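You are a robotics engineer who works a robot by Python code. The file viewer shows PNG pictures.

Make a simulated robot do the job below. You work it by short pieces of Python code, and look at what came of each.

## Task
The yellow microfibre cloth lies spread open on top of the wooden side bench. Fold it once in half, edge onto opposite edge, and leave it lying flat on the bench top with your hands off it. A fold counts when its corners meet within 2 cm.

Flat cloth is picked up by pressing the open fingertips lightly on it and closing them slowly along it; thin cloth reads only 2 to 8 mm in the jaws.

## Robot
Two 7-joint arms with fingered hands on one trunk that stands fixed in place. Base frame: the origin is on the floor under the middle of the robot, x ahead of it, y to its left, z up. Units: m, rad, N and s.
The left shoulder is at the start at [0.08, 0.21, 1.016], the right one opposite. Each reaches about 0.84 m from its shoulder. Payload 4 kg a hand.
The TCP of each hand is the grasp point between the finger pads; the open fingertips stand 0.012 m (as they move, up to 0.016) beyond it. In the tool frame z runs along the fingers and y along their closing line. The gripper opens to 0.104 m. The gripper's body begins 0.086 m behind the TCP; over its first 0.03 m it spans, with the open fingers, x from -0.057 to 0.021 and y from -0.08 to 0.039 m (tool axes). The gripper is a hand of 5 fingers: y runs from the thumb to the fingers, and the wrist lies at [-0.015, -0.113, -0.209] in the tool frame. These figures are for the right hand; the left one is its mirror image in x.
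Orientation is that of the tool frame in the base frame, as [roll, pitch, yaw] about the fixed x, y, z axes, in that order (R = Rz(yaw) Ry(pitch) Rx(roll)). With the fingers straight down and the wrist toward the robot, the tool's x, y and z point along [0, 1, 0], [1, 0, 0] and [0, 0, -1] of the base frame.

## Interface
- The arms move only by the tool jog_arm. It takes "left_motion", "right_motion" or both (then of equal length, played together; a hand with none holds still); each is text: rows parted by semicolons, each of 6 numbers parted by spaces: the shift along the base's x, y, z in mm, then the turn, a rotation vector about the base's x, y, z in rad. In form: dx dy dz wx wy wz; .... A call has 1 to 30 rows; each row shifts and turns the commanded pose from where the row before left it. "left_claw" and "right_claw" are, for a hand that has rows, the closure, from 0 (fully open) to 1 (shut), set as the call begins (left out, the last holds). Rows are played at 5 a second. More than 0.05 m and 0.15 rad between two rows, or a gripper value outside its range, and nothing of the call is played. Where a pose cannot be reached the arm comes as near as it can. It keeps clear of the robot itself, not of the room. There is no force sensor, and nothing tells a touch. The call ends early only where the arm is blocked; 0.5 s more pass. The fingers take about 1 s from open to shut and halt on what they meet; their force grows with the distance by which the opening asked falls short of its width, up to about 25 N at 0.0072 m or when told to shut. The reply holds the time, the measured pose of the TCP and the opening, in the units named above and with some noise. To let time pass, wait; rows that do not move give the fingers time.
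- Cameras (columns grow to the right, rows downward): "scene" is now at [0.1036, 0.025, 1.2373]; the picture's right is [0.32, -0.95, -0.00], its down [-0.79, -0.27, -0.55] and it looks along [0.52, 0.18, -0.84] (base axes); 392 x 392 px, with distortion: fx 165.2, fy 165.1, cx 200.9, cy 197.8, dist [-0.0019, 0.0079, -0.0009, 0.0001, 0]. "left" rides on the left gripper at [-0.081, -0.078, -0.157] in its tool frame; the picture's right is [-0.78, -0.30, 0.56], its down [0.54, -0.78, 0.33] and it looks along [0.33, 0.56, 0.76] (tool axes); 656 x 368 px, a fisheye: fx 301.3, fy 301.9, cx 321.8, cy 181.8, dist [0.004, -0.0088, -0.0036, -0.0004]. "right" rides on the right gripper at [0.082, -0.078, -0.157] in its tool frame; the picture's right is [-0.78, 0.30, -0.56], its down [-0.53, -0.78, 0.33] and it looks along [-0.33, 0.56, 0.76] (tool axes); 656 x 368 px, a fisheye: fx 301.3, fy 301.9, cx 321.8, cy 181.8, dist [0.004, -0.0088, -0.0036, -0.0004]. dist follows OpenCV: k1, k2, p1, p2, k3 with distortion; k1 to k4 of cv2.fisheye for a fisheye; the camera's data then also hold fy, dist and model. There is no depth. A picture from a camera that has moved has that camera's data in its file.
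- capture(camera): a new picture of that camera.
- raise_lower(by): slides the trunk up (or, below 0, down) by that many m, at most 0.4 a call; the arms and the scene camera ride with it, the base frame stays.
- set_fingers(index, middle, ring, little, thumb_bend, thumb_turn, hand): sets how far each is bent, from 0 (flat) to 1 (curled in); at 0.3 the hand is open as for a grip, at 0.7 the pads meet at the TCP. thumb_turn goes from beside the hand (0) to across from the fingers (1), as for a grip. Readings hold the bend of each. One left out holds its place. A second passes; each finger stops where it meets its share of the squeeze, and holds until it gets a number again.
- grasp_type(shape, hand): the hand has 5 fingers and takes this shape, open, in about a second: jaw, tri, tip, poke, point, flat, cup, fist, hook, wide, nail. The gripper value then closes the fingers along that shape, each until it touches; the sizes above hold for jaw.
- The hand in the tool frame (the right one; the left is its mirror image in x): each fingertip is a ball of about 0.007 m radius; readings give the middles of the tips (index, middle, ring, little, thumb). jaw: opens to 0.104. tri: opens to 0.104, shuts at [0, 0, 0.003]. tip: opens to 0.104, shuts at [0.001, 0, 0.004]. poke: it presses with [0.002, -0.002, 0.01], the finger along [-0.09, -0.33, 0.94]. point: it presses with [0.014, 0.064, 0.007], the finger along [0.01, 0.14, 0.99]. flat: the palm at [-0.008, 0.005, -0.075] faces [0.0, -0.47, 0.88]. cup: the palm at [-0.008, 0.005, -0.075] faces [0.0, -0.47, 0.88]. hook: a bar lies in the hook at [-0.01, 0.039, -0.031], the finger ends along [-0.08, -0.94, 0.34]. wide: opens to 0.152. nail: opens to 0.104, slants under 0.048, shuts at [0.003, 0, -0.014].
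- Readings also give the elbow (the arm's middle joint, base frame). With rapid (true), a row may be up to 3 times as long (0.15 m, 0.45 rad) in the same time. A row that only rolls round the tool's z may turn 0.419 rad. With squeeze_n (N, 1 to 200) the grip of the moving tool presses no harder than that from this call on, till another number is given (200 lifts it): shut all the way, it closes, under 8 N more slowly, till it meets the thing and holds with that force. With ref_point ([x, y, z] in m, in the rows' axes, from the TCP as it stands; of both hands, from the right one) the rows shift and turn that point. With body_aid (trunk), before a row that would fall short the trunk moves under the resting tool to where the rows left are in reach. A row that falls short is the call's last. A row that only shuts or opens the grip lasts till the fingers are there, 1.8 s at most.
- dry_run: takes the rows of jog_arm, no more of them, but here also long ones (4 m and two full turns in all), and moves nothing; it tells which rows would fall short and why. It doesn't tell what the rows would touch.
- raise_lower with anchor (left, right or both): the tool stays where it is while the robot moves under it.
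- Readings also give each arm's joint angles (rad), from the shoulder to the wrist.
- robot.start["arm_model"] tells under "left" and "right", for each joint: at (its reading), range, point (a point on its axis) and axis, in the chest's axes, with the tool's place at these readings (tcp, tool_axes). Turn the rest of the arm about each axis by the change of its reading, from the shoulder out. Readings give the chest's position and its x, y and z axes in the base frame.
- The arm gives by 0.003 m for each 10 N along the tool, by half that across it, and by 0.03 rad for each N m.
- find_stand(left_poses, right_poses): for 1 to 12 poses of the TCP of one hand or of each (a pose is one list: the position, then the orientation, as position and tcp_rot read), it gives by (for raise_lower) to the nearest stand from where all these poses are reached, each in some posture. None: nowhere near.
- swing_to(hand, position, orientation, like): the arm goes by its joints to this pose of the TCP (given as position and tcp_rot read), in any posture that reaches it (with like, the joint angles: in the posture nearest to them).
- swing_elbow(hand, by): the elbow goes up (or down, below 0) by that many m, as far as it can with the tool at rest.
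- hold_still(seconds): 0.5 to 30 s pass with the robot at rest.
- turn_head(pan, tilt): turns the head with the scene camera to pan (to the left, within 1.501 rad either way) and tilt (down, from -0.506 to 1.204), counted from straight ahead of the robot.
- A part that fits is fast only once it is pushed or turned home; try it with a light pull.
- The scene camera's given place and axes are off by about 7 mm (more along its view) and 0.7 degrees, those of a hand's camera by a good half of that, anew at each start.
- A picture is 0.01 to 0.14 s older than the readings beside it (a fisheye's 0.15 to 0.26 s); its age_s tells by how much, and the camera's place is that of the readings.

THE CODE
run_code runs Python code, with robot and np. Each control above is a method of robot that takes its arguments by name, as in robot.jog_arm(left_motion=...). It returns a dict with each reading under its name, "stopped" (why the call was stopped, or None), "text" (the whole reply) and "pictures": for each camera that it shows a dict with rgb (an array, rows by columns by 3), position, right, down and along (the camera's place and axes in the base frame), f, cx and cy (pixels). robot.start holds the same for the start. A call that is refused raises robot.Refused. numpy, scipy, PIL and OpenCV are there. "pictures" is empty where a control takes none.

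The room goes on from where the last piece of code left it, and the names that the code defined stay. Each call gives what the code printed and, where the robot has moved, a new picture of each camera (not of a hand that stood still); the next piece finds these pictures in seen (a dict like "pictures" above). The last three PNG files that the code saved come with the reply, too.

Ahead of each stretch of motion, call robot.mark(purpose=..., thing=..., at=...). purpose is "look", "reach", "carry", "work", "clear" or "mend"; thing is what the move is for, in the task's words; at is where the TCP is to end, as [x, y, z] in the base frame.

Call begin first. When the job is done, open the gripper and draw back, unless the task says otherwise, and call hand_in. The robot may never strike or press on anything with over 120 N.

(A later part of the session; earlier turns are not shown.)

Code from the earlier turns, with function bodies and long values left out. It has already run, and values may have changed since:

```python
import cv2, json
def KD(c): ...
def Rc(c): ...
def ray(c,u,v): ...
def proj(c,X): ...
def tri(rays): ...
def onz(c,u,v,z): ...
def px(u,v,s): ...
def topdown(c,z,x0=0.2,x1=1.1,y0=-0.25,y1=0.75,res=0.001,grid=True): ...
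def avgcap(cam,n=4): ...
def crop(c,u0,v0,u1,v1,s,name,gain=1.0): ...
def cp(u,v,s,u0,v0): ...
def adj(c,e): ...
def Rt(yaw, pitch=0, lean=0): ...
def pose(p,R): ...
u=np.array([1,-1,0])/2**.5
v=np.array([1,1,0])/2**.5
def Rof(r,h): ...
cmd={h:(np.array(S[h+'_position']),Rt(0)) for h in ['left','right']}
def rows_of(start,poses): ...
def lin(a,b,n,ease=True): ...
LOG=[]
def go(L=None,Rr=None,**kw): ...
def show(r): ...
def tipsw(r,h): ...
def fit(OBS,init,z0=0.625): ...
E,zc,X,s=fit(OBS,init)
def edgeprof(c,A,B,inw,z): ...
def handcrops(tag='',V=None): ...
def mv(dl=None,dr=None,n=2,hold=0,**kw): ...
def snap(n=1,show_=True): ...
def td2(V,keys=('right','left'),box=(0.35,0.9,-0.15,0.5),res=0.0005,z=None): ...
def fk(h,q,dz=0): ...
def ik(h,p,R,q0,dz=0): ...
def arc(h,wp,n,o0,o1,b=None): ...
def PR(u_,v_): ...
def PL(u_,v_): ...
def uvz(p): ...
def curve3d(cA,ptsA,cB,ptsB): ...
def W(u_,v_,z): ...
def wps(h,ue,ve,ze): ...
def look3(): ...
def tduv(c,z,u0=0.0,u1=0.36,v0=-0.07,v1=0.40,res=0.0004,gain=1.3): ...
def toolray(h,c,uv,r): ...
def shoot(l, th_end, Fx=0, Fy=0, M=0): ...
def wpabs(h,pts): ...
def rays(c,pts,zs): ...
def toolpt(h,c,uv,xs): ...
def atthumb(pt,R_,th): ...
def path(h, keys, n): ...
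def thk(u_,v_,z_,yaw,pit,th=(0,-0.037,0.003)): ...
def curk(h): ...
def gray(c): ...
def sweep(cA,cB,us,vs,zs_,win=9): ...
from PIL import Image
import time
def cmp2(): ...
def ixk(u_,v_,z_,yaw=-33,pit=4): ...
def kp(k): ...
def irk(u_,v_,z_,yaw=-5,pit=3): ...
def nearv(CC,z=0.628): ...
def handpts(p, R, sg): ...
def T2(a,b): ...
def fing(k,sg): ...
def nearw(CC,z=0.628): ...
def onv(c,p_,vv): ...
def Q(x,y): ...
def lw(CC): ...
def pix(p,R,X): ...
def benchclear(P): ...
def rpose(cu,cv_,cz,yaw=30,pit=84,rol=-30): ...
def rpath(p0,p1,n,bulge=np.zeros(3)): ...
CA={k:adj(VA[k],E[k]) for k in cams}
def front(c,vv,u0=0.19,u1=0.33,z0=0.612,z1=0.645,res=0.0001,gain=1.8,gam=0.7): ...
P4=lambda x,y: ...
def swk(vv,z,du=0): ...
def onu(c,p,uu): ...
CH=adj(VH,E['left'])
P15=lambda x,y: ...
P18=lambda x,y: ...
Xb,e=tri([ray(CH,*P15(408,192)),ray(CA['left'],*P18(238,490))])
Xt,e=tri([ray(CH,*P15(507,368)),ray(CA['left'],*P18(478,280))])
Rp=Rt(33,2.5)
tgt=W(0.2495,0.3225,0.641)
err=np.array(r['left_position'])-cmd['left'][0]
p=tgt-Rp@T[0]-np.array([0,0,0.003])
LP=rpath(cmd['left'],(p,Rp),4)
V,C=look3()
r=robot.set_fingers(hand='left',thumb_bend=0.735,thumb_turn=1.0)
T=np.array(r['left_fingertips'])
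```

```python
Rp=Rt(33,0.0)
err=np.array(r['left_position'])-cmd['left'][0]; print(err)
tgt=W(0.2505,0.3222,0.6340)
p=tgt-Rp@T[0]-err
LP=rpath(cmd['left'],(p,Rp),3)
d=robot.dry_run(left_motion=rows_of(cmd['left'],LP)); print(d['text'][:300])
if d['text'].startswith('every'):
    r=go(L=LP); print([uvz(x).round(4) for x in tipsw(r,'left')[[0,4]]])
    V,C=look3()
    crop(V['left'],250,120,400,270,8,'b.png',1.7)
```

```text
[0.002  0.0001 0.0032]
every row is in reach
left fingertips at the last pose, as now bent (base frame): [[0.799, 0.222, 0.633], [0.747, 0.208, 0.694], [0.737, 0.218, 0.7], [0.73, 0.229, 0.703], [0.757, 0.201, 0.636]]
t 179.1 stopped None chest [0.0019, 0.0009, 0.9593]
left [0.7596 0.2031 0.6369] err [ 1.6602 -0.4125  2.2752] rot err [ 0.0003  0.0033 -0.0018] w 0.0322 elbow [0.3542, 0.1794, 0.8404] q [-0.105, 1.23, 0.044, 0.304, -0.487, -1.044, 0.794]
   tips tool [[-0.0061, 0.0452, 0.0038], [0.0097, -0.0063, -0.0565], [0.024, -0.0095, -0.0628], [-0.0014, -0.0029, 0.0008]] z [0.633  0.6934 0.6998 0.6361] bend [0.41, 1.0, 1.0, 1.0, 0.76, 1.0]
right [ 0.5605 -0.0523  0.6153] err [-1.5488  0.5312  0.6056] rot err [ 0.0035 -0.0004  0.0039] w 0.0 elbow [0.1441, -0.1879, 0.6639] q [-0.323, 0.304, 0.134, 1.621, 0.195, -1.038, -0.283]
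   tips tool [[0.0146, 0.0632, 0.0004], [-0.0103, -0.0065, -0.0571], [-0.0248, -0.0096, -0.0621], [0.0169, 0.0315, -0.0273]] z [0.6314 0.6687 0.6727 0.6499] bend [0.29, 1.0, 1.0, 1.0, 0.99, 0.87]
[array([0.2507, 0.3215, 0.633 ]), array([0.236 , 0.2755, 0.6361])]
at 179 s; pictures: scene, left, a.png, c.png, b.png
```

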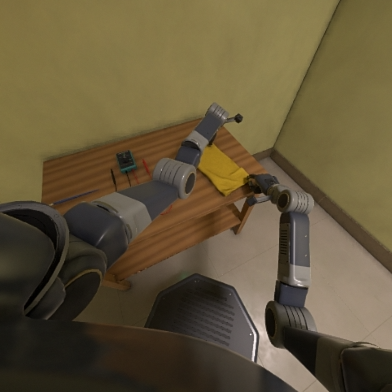

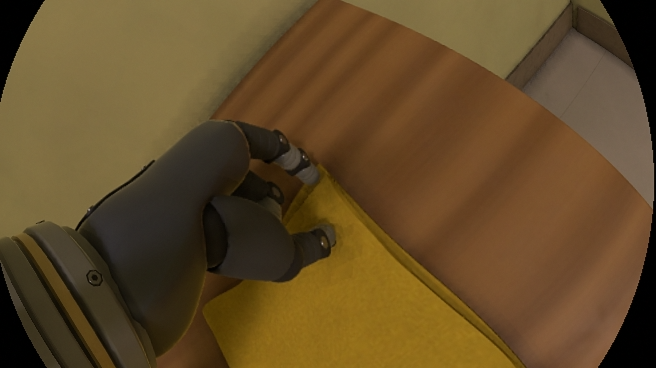

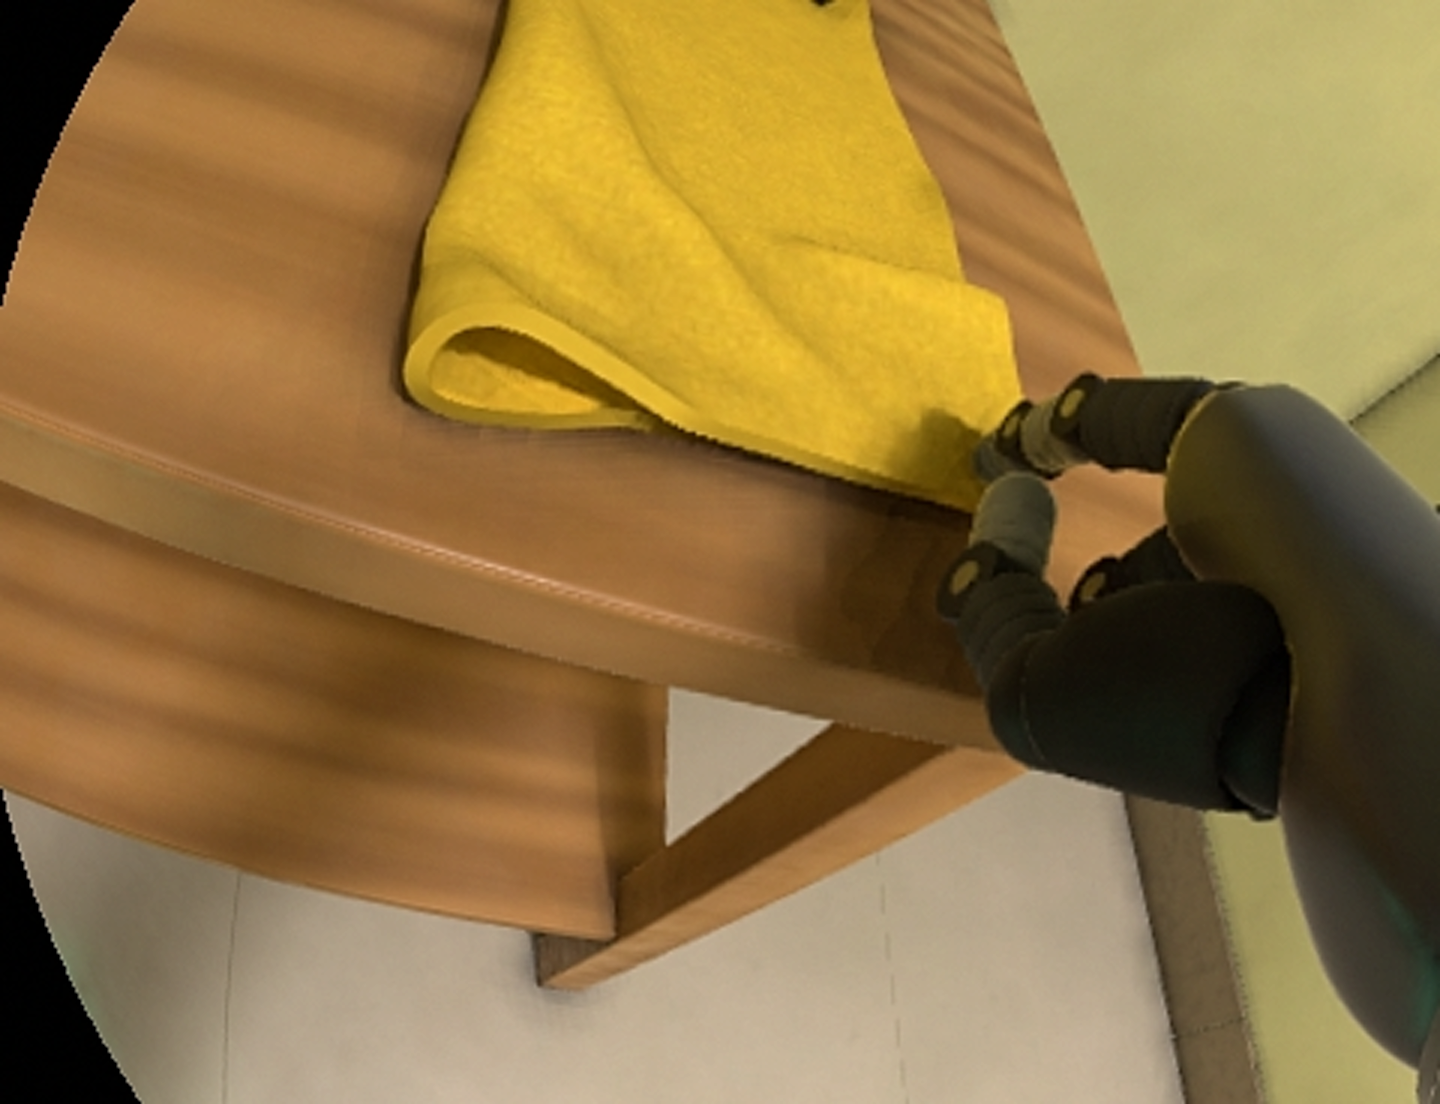

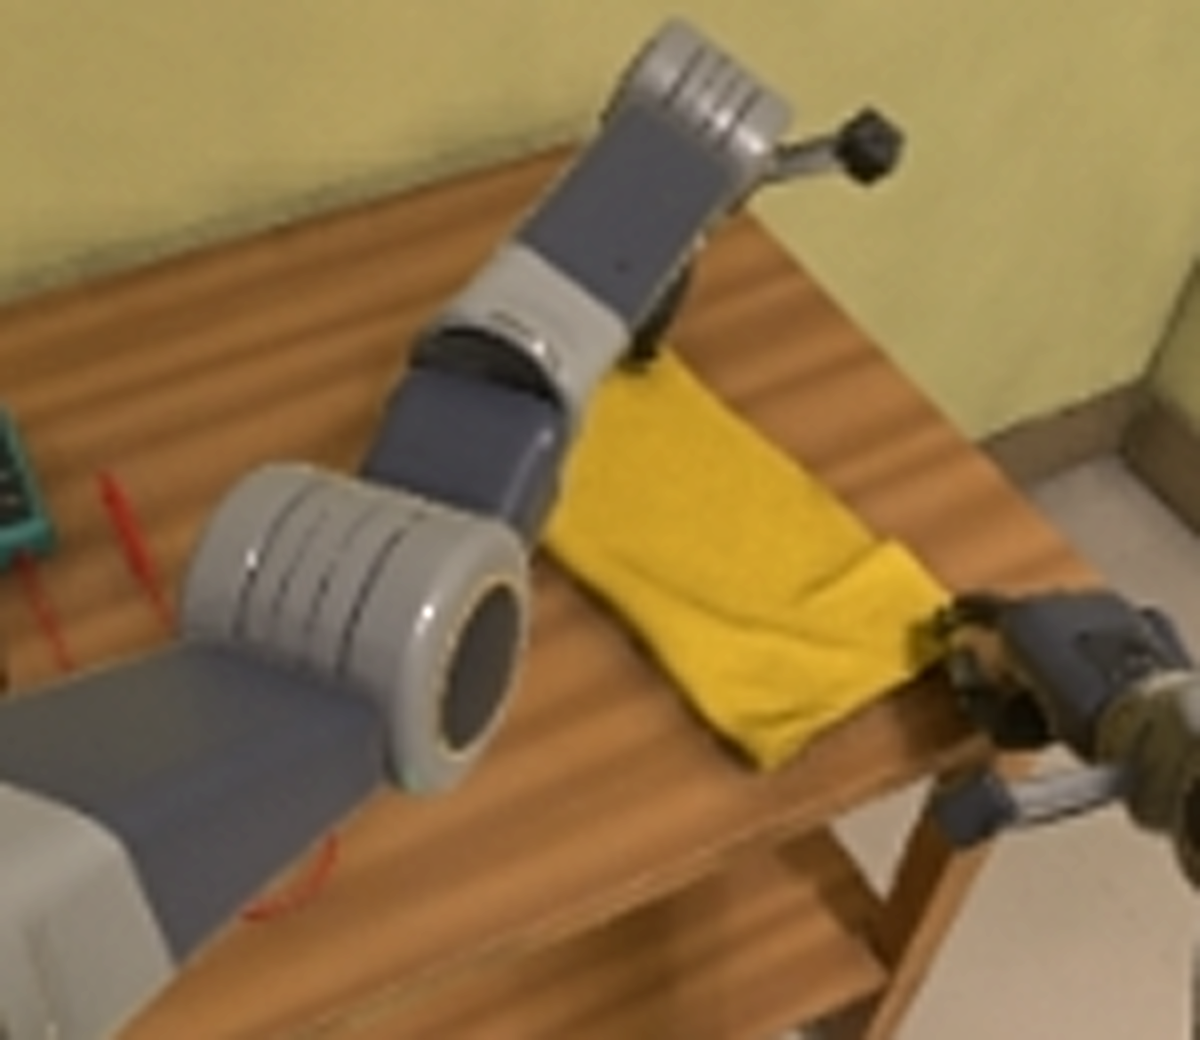

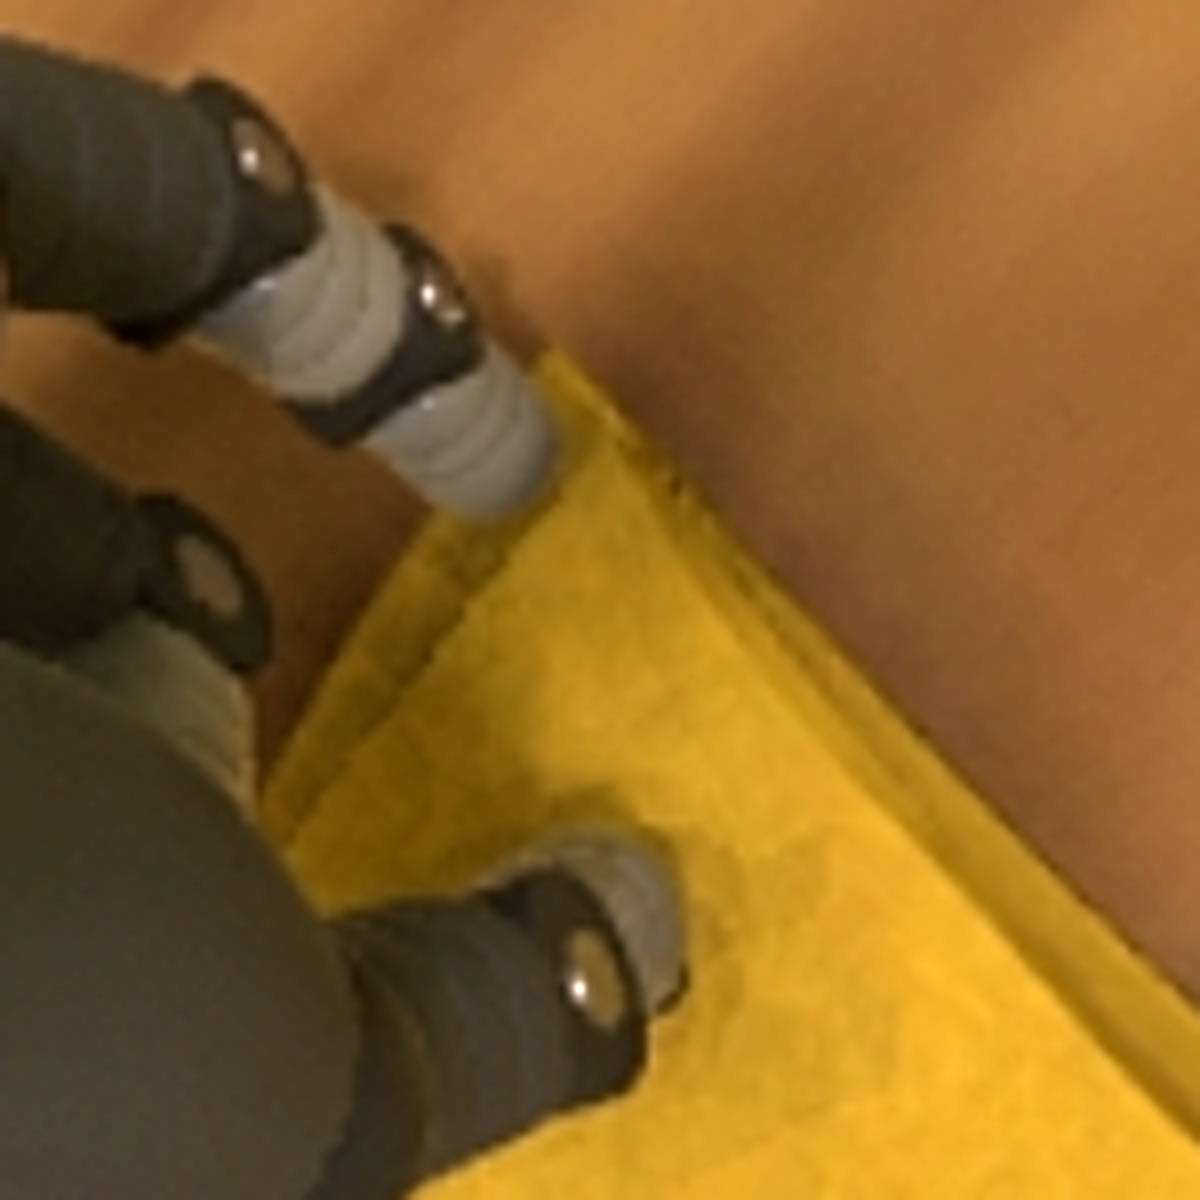

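```python
p,Rp=cmd['left']
r=go(L=[(p-np.array([0,0,0.0012]),Rp)]); print([uvz(x).round(4) for x in tipsw(r,'left')[[0,4]]])
r=robot.set_fingers(hand='left',index=0.51); LOG.append(r)
T=np.array(r['left_fingertips']); print(T[[0,4]],r['left_bend']); print([uvz(x).round(4) for x in tipsw(r,'left')[[0,4]]])
V,C=look3()
crop(V['left'],250,120,400,270,8,'b.png',1.7); crop(V['scene'],185,125,245,185,16,'c.png',1.3)
```

```text
t 179.6 stopped None chest [0.0018, 0.0009, 0.9593]
left [0.7594 0.2021 0.6368] err [ 1.4602 -1.4125  3.3752] rot err [ 0.0003  0.0033 -0.0018] w 0.0319 elbow [0.3541, 0.1779, 0.8383] q [-0.105, 1.223, 0.044, 0.309, -0.487, -1.044, 0.796]
   tips tool [[-0.0061, 0.0452, 0.0038], [0.0097, -0.0063, -0.0565], [0.024, -0.0095, -0.0628], [-0.0009, -0.0014, 0.0013]] z [0.6329 0.6933 0.6997 0.6355] bend [0.41, 1.0, 1.0, 1.0, 0.76, 1.0]
right [ 0.5605 -0.0523  0.6154] err [-1.5488  0.5312  0.7056] rot err [ 0.0035 -0.0004  0.0039] w 0.0 elbow [0.1463, -0.1873, 0.6675] q [-0.323, 0.304, 0.134, 1.62, 0.195, -1.04, -0.283]
   tips tool [[0.0146, 0.0632, 0.0004], [-0.0103, -0.0065, -0.0571], [-0.0248, -0.0096, -0.0621], [0.0169, 0.0315, -0.0273]] z [0.6315 0.6688 0.6728 0.65  ] bend [0.29, 1.0, 1.0, 1.0, 0.99, 0.87]
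[array([0.2512, 0.3207, 0.6329]), array([0.2364, 0.2762, 0.6355])]
[[-0.006   0.0318  0.0039]
 [-0.0007 -0.0023  0.0008]] [0.51, 1.0, 1.0, 1.0, 0.75, 1.0]
[array([0.2484, 0.3075, 0.6327]), array([0.2361, 0.2753, 0.6359])]
at 181 s; pictures: scene, left, a.png, b.png, c.png
```

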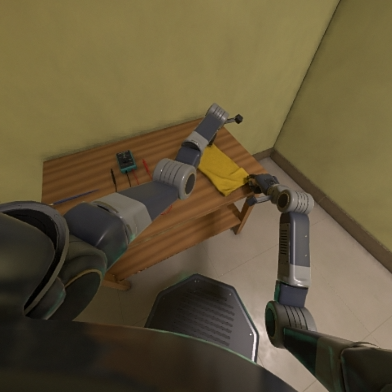

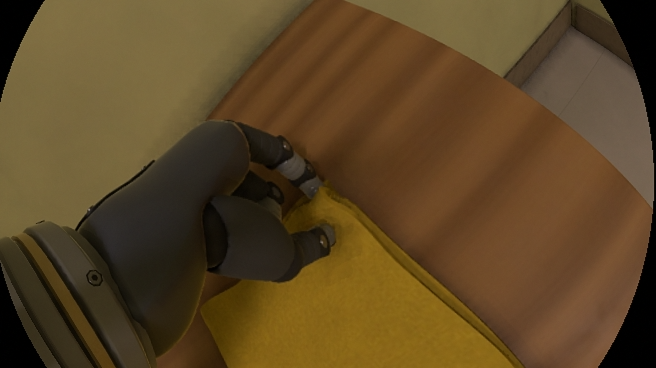

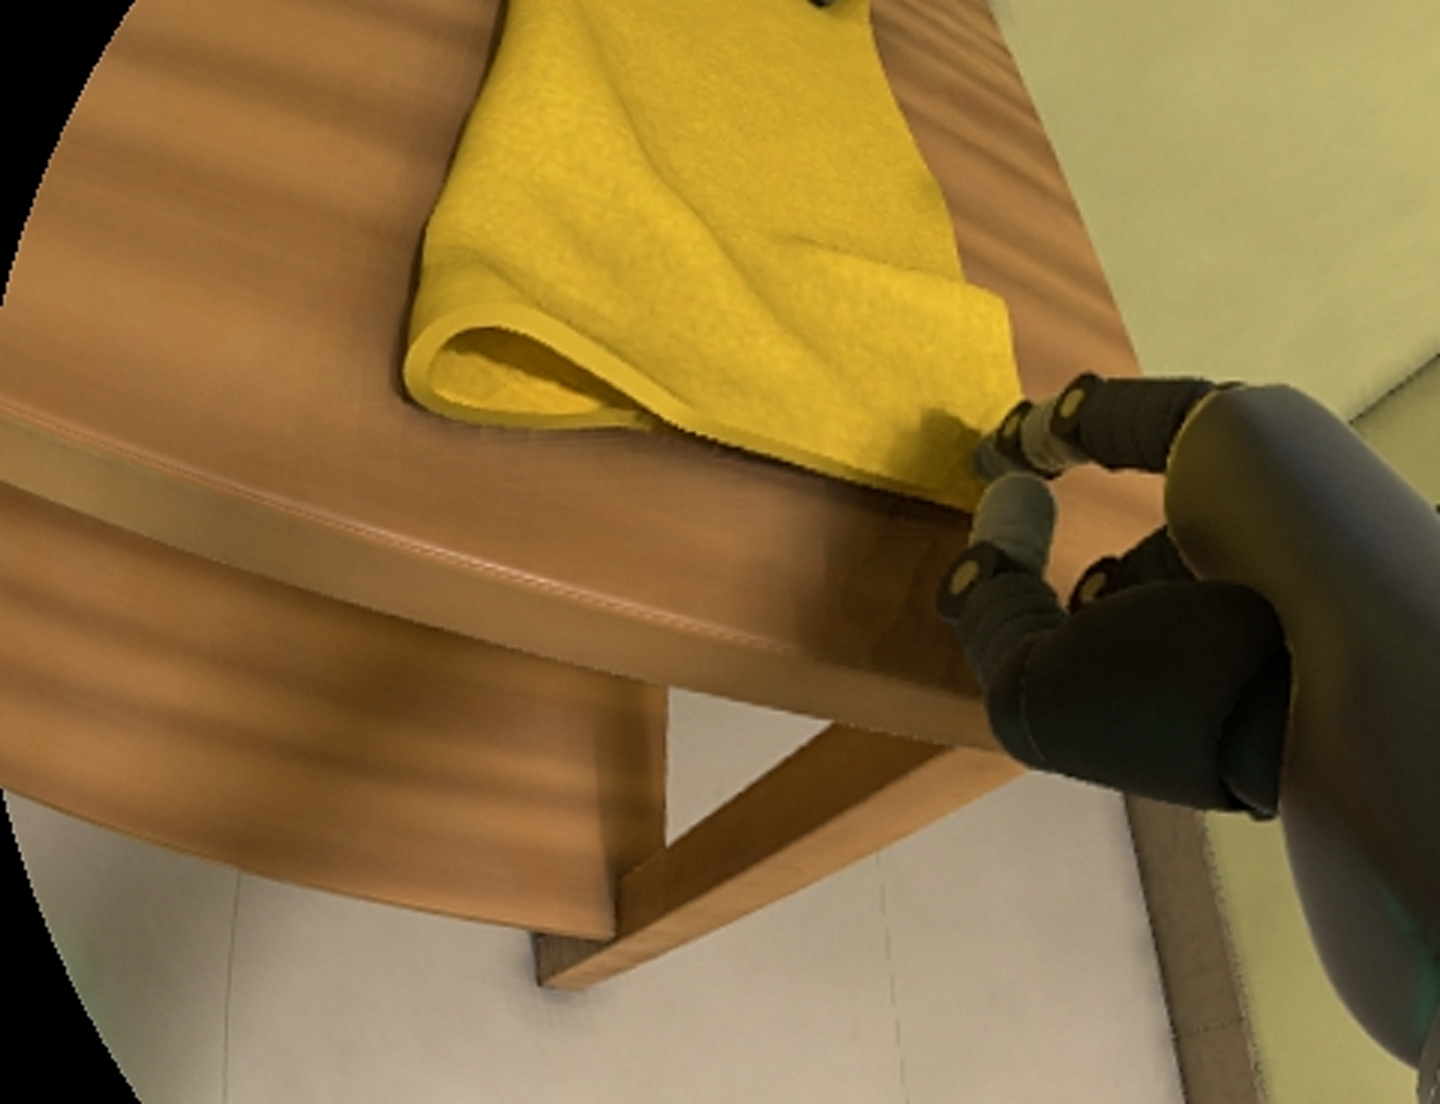

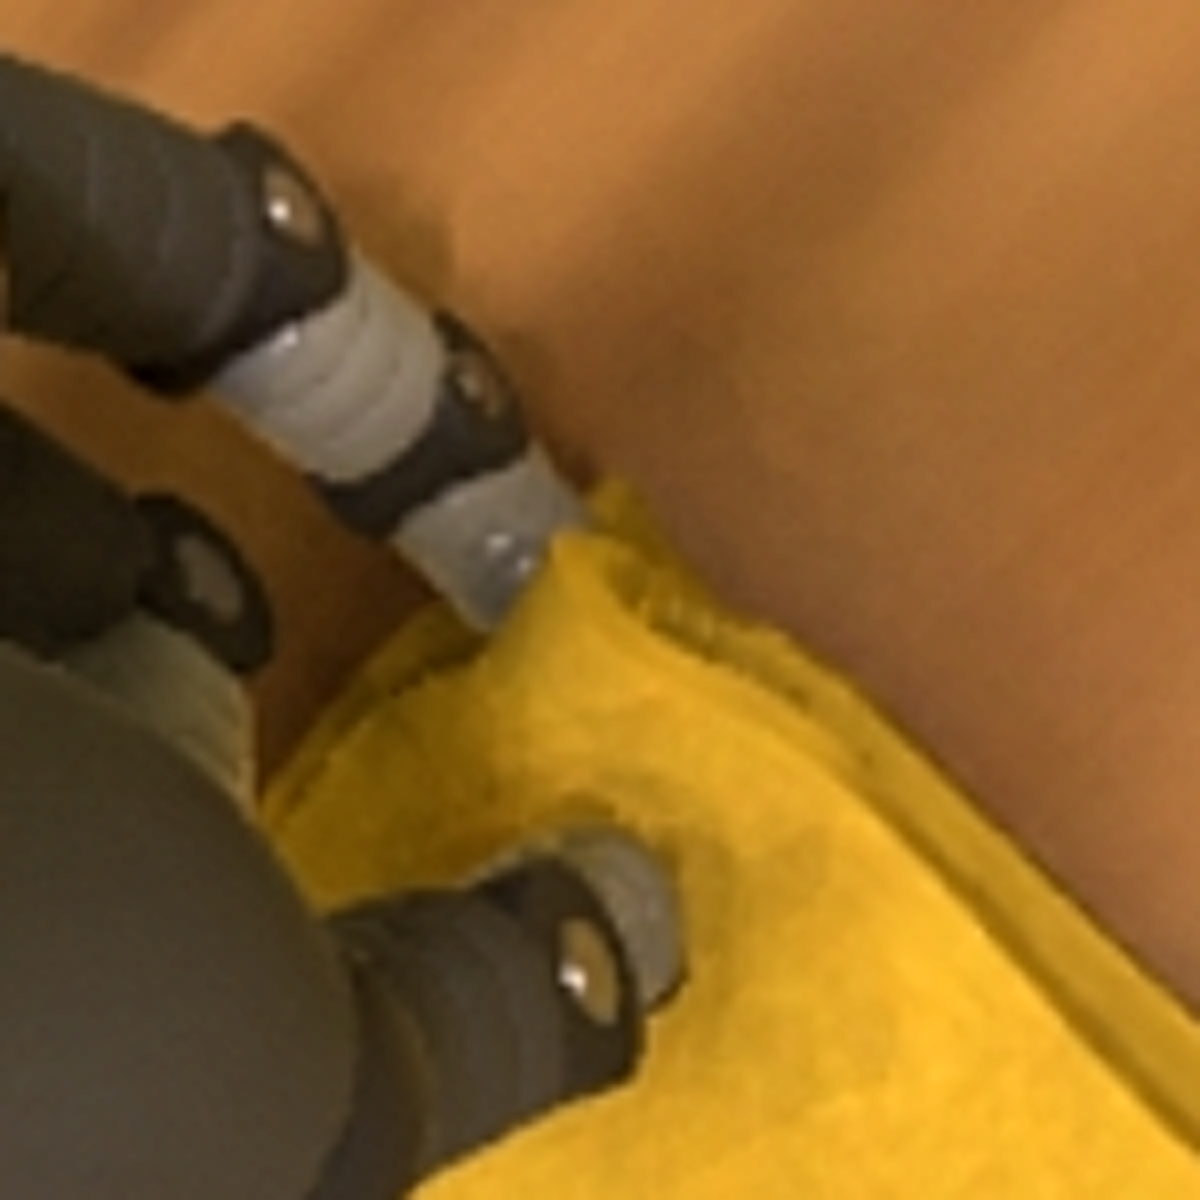

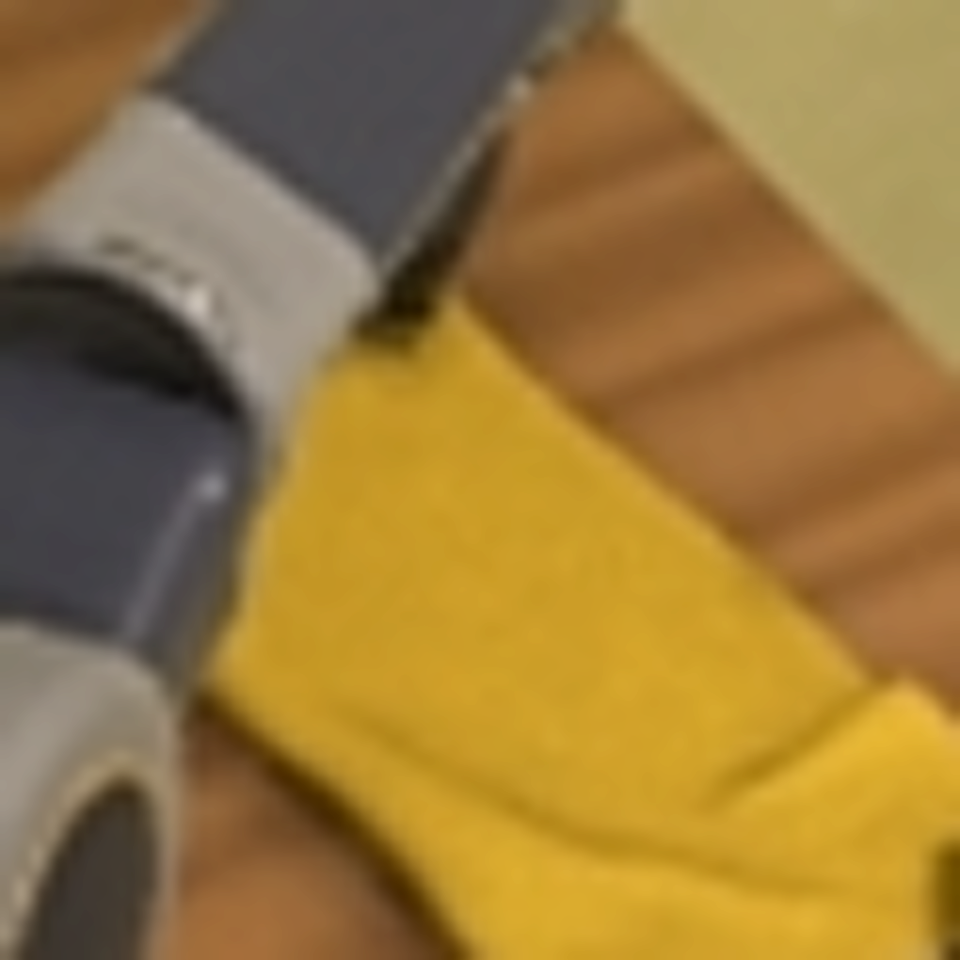

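```python
VH=avgcap('left',10); CH=adj(VH,E['left'])
im=cv2.resize(VH['rgb'][160:235,290:375].astype(np.float32),None,fx=15,fy=15,interpolation=cv2.INTER_CUBIC)
Image.fromarray(np.clip((im-25)*2.3,0,255).astype(np.uint8)).save('a.png')
P8=lambda x,y:(250+(x+.5)/8-.5,120+(y+.5)/8-.5)
rays(CH,[P8(620,478)],[0.624,0.627]); print([onu(CH,P8(557,533),uu) for uu in (0.25,0.255,0.26)])
```

```text
[[0.258, 0.31, 0.624], [0.258, 0.308, 0.627]]
[[0.25, 0.3105, 0.6243], [0.255, 0.2973, 0.6409], [0.26, 0.2841, 0.6575]]
at 181 s; pictures: a.png
```

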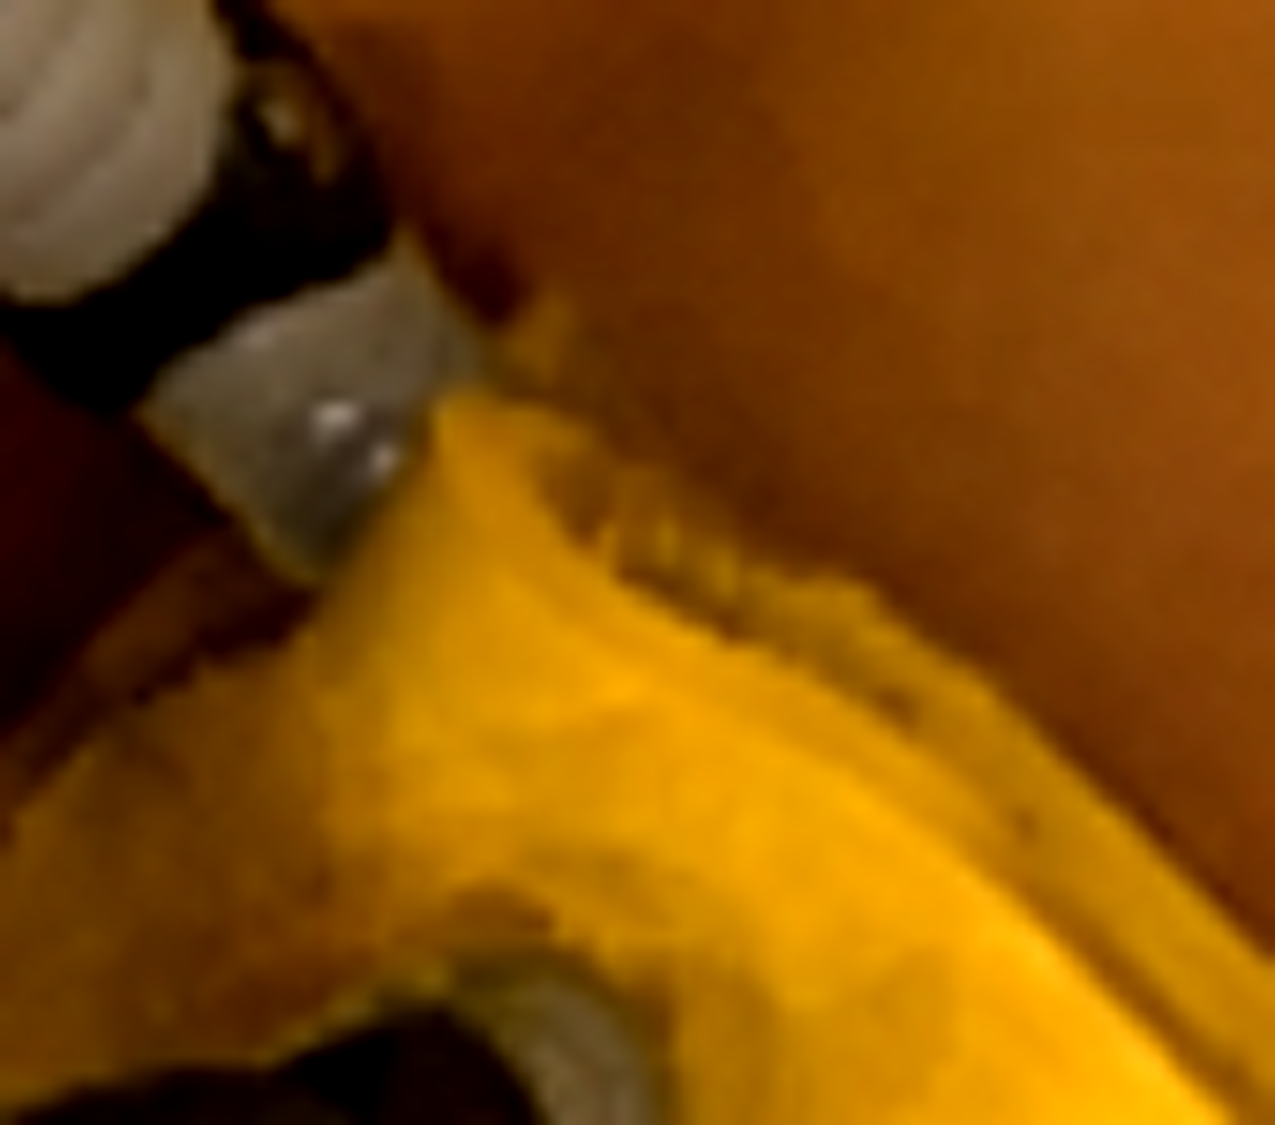

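```python
p,Rp=cmd['left']; th=p+Rp@T[4]
LP=[]
for pit in (2.5,5.5):
    Rn=Rt(33,pit); LP.append((th-Rn@T[4],Rn))
r=go(L=LP); print([uvz(x).round(4) for x in tipsw(r,'left')[[0,4]]])
time.sleep(0.5)
VH=avgcap('left',8); CH=adj(VH,E['left'])
crop(VH,250,120,400,270,8,'b.png',1.7)
def zoom(VH,name='a.png'):
    im=cv2.resize(VH['rgb'][155:235,285:375].astype(np.float32),None,fx=14,fy=14,interpolation=cv2.INTER_CUBIC)
    Image.fromarray(np.clip((im-10)*1.9,0,255).astype(np.uint8)).save(name)
zoom(VH)
```

```text
t 181.3 stopped None chest [0.0018, 0.0009, 0.9593]
left [0.7576 0.2031 0.6357] err [-0.2666 -0.3649  2.0585] rot err [ 0.0045  0.0022 -0.0028] w 0.019 elbow [0.3401, 0.1791, 0.8091] q [-0.122, 1.115, 0.009, 0.476, -0.534, -1.04, 0.833]
   tips tool [[-0.006, 0.0318, 0.0039], [0.0097, -0.0063, -0.0565], [0.024, -0.0095, -0.0628], [-0.0016, -0.0011, 0.0014]] z [0.6349 0.6914 0.6974 0.6342] bend [0.51, 1.0, 1.0, 1.0, 0.74, 1.0]
right [ 0.5605 -0.0523  0.6154] err [-1.5488  0.5312  0.7056] rot err [ 0.0035 -0.0004  0.0039] w 0.0 elbow [0.1463, -0.1873, 0.6675] q [-0.323, 0.305, 0.134, 1.62, 0.195, -1.04, -0.283]
   tips tool [[0.0146, 0.0632, 0.0004], [-0.0103, -0.0065, -0.0571], [-0.0248, -0.0096, -0.0621], [0.0169, 0.0315, -0.0273]] z [0.6315 0.6688 0.6728 0.65  ] bend [0.29, 1.0, 1.0, 1.0, 0.99, 0.87]
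[array([0.2464, 0.3073, 0.6349]), array([0.2352, 0.2759, 0.6342])]
at 181 s; pictures: scene, left, b.png, a.png
```

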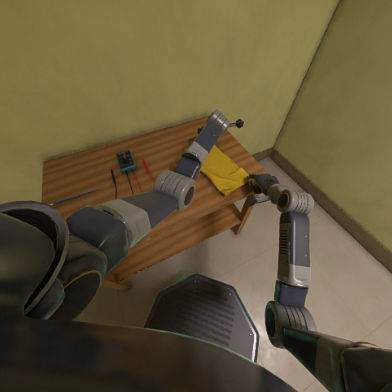

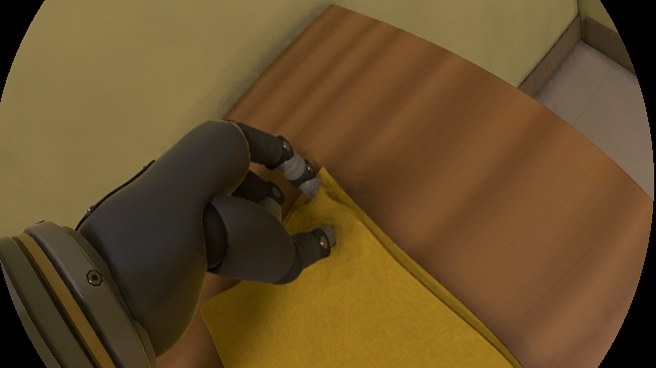

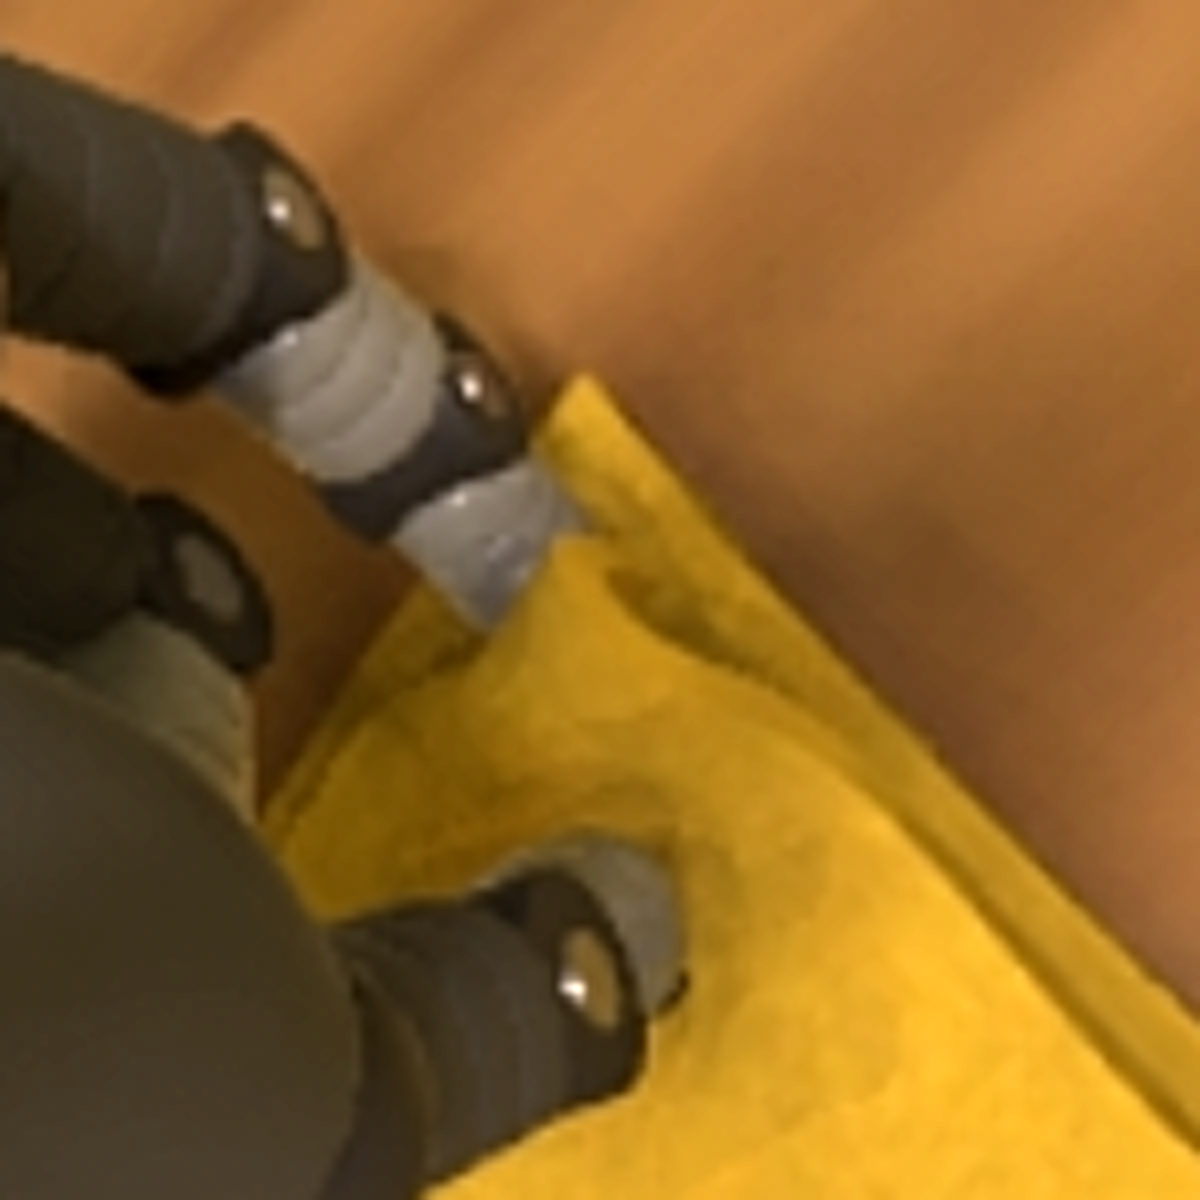

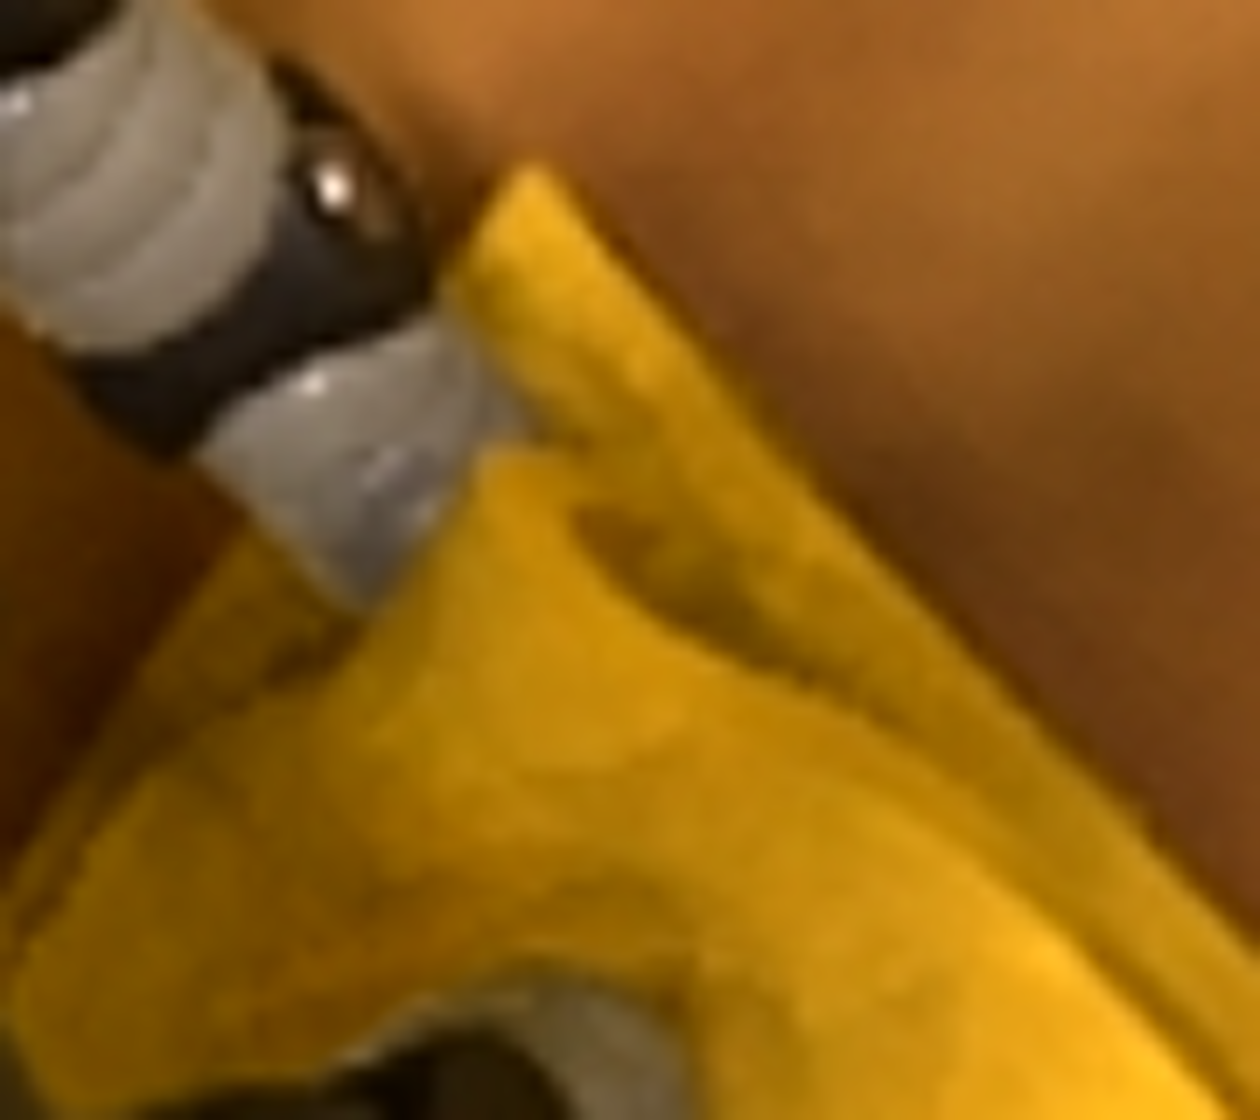

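```python
p,Rp=cmd['left']; th=p+Rp@T[4]+np.array([0,0,0.0017])
Rn=Rt(33,7.5)
r=go(L=[(th-Rn@T[4],Rn)]); print([uvz(x).round(4) for x in tipsw(r,'left')[[0,4]]])
r=robot.set_fingers(hand='left',index=0.68); LOG.append(r)
T=np.array(r['left_fingertips']); print(T[[0,4]],r['left_bend'],r['left_grip_width']); print([uvz(x).round(4) for x in tipsw(r,'left')[[0,4]]])
time.sleep(0.4)
VH=avgcap('left',8); CH=adj(VH,E['left'])
crop(VH,250,120,400,270,8,'b.png',1.7)
```

```text
t 181.8 stopped None chest [0.0018, 0.0009, 0.9593]
left [0.7572 0.2023 0.6384] err [-0.6357 -1.1449  2.9818] rot err [-0.0063 -0.0013 -0.0028] w 0.0189 elbow [0.3349, 0.1771, 0.7998] q [-0.126, 1.079, -0.002, 0.536, -0.546, -1.038, 0.845]
   tips tool [[-0.006, 0.0318, 0.0039], [0.0097, -0.0063, -0.0565], [0.024, -0.0095, -0.0628], [-0.0004, -0.0019, 0.0009]] z [0.6386 0.6936 0.6993 0.6373] bend [0.51, 1.0, 1.0, 1.0, 0.74, 1.0]
right [ 0.5605 -0.0523  0.6154] err [-1.5488  0.5312  0.7056] rot err [ 0.0035 -0.0004  0.0039] w 0.0 elbow [0.1463, -0.1873, 0.6675] q [-0.323, 0.305, 0.134, 1.62, 0.195, -1.04, -0.283]
   tips tool [[0.0146, 0.0632, 0.0004], [-0.0103, -0.0065, -0.0571], [-0.0248, -0.0096, -0.0621], [0.0169, 0.0315, -0.0273]] z [0.6315 0.6688 0.6728 0.65  ] bend [0.29, 1.0, 1.0, 1.0, 0.99, 0.87]
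[array([0.2467, 0.3064, 0.6386]), array([0.2341, 0.2745, 0.6373])]
[[-0.006   0.0157  0.0052]
 [ 0.0001 -0.0046  0.0018]] [0.62, 1.0, 1.0, 1.0, 0.72, 1.0] 0.0055
[array([0.2434, 0.2913, 0.6355]), array([0.2331, 0.2725, 0.6362])]
at 183 s; pictures: scene, left, b.png
```

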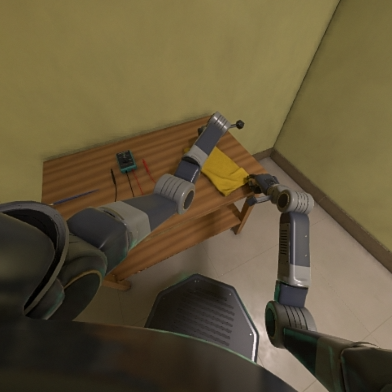

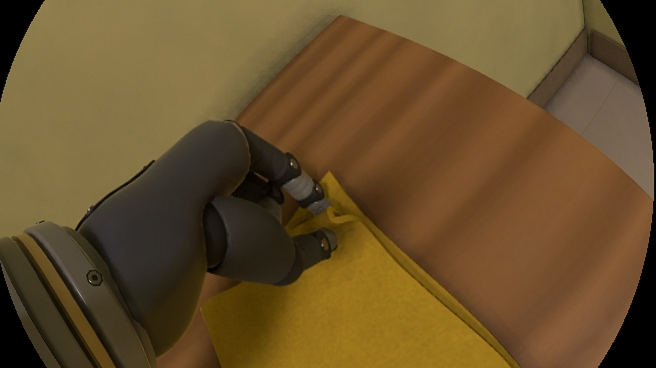

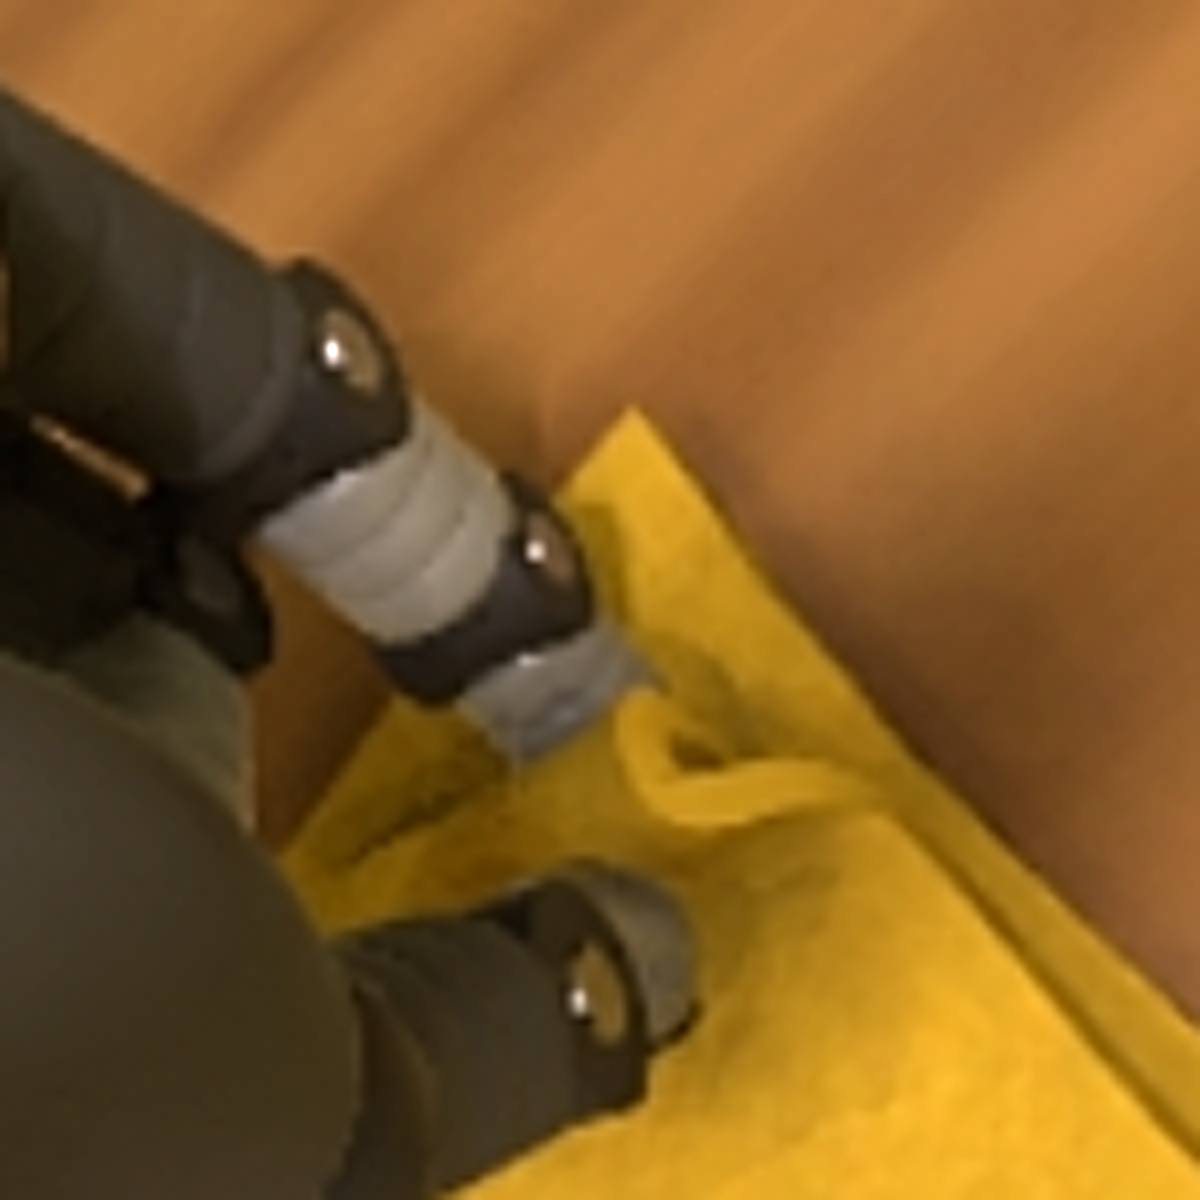

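```python
Vr0=avgcap('right',3)
p,Rp=cmd['left']; P0=p.copy(); dv=(-0.08*u+v)
LP=[(p+np.array([0,0,0.003]),Rp)]+[(p+np.array([0,0,0.004])+dv*s,Rp) for s in (0.003,0.006,0.009,0.011)]
robot.mark(purpose='mend',thing='yellow microfibre cloth',at=[float(x) for x in LP[-1][0]])
r=go(L=LP); print([uvz(x).round(4) for x in tipsw(r,'left')[[0,4]]])
V,C=look3()
crop(V['left'],230,110,560,368,4,'b.png',1.6); crop(V['right'],150,0,380,180,6,'a.png',1.6); crop(V['scene'],180,125,265,205,13,'c.png',1.3)
```

```text
t 184.3 stopped None chest [0.0019, 0.0009, 0.9593]
left [0.7651 0.2115 0.6417] err [ 0.1084 -0.3453  2.2818] rot err [-0.0063 -0.0013 -0.0028] w 0.004 elbow [0.3384, 0.1809, 0.8096] q [-0.11, 1.114, 0.0, 0.483, -0.545, -1.016, 0.838]
   tips tool [[-0.006, 0.013, 0.0045], [0.0097, -0.0063, -0.0565], [0.024, -0.0095, -0.0628], [-0.0013, -0.0043, 0.0022]] z [0.6389 0.6969 0.7026 0.639 ] bend [0.64, 1.0, 1.0, 1.0, 0.72, 1.0]
right [ 0.5605 -0.0523  0.6154] err [-1.5488  0.5312  0.7056] rot err [ 0.0035 -0.0004  0.0039] w 0.0 elbow [0.1463, -0.1873, 0.6675] q [-0.323, 0.305, 0.134, 1.62, 0.195, -1.04, -0.283]
   tips tool [[0.0146, 0.0632, 0.0004], [-0.0103, -0.0065, -0.0571], [-0.0248, -0.0096, -0.0621], [0.0169, 0.0315, -0.0273]] z [0.6315 0.6688 0.6728 0.65  ] bend [0.29, 1.0, 1.0, 1.0, 0.99, 0.87]
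[array([0.2419, 0.3003, 0.6389]), array([0.2336, 0.2843, 0.639 ])]
at 184 s; pictures: scene, left, b.png, a.png, c.png
```

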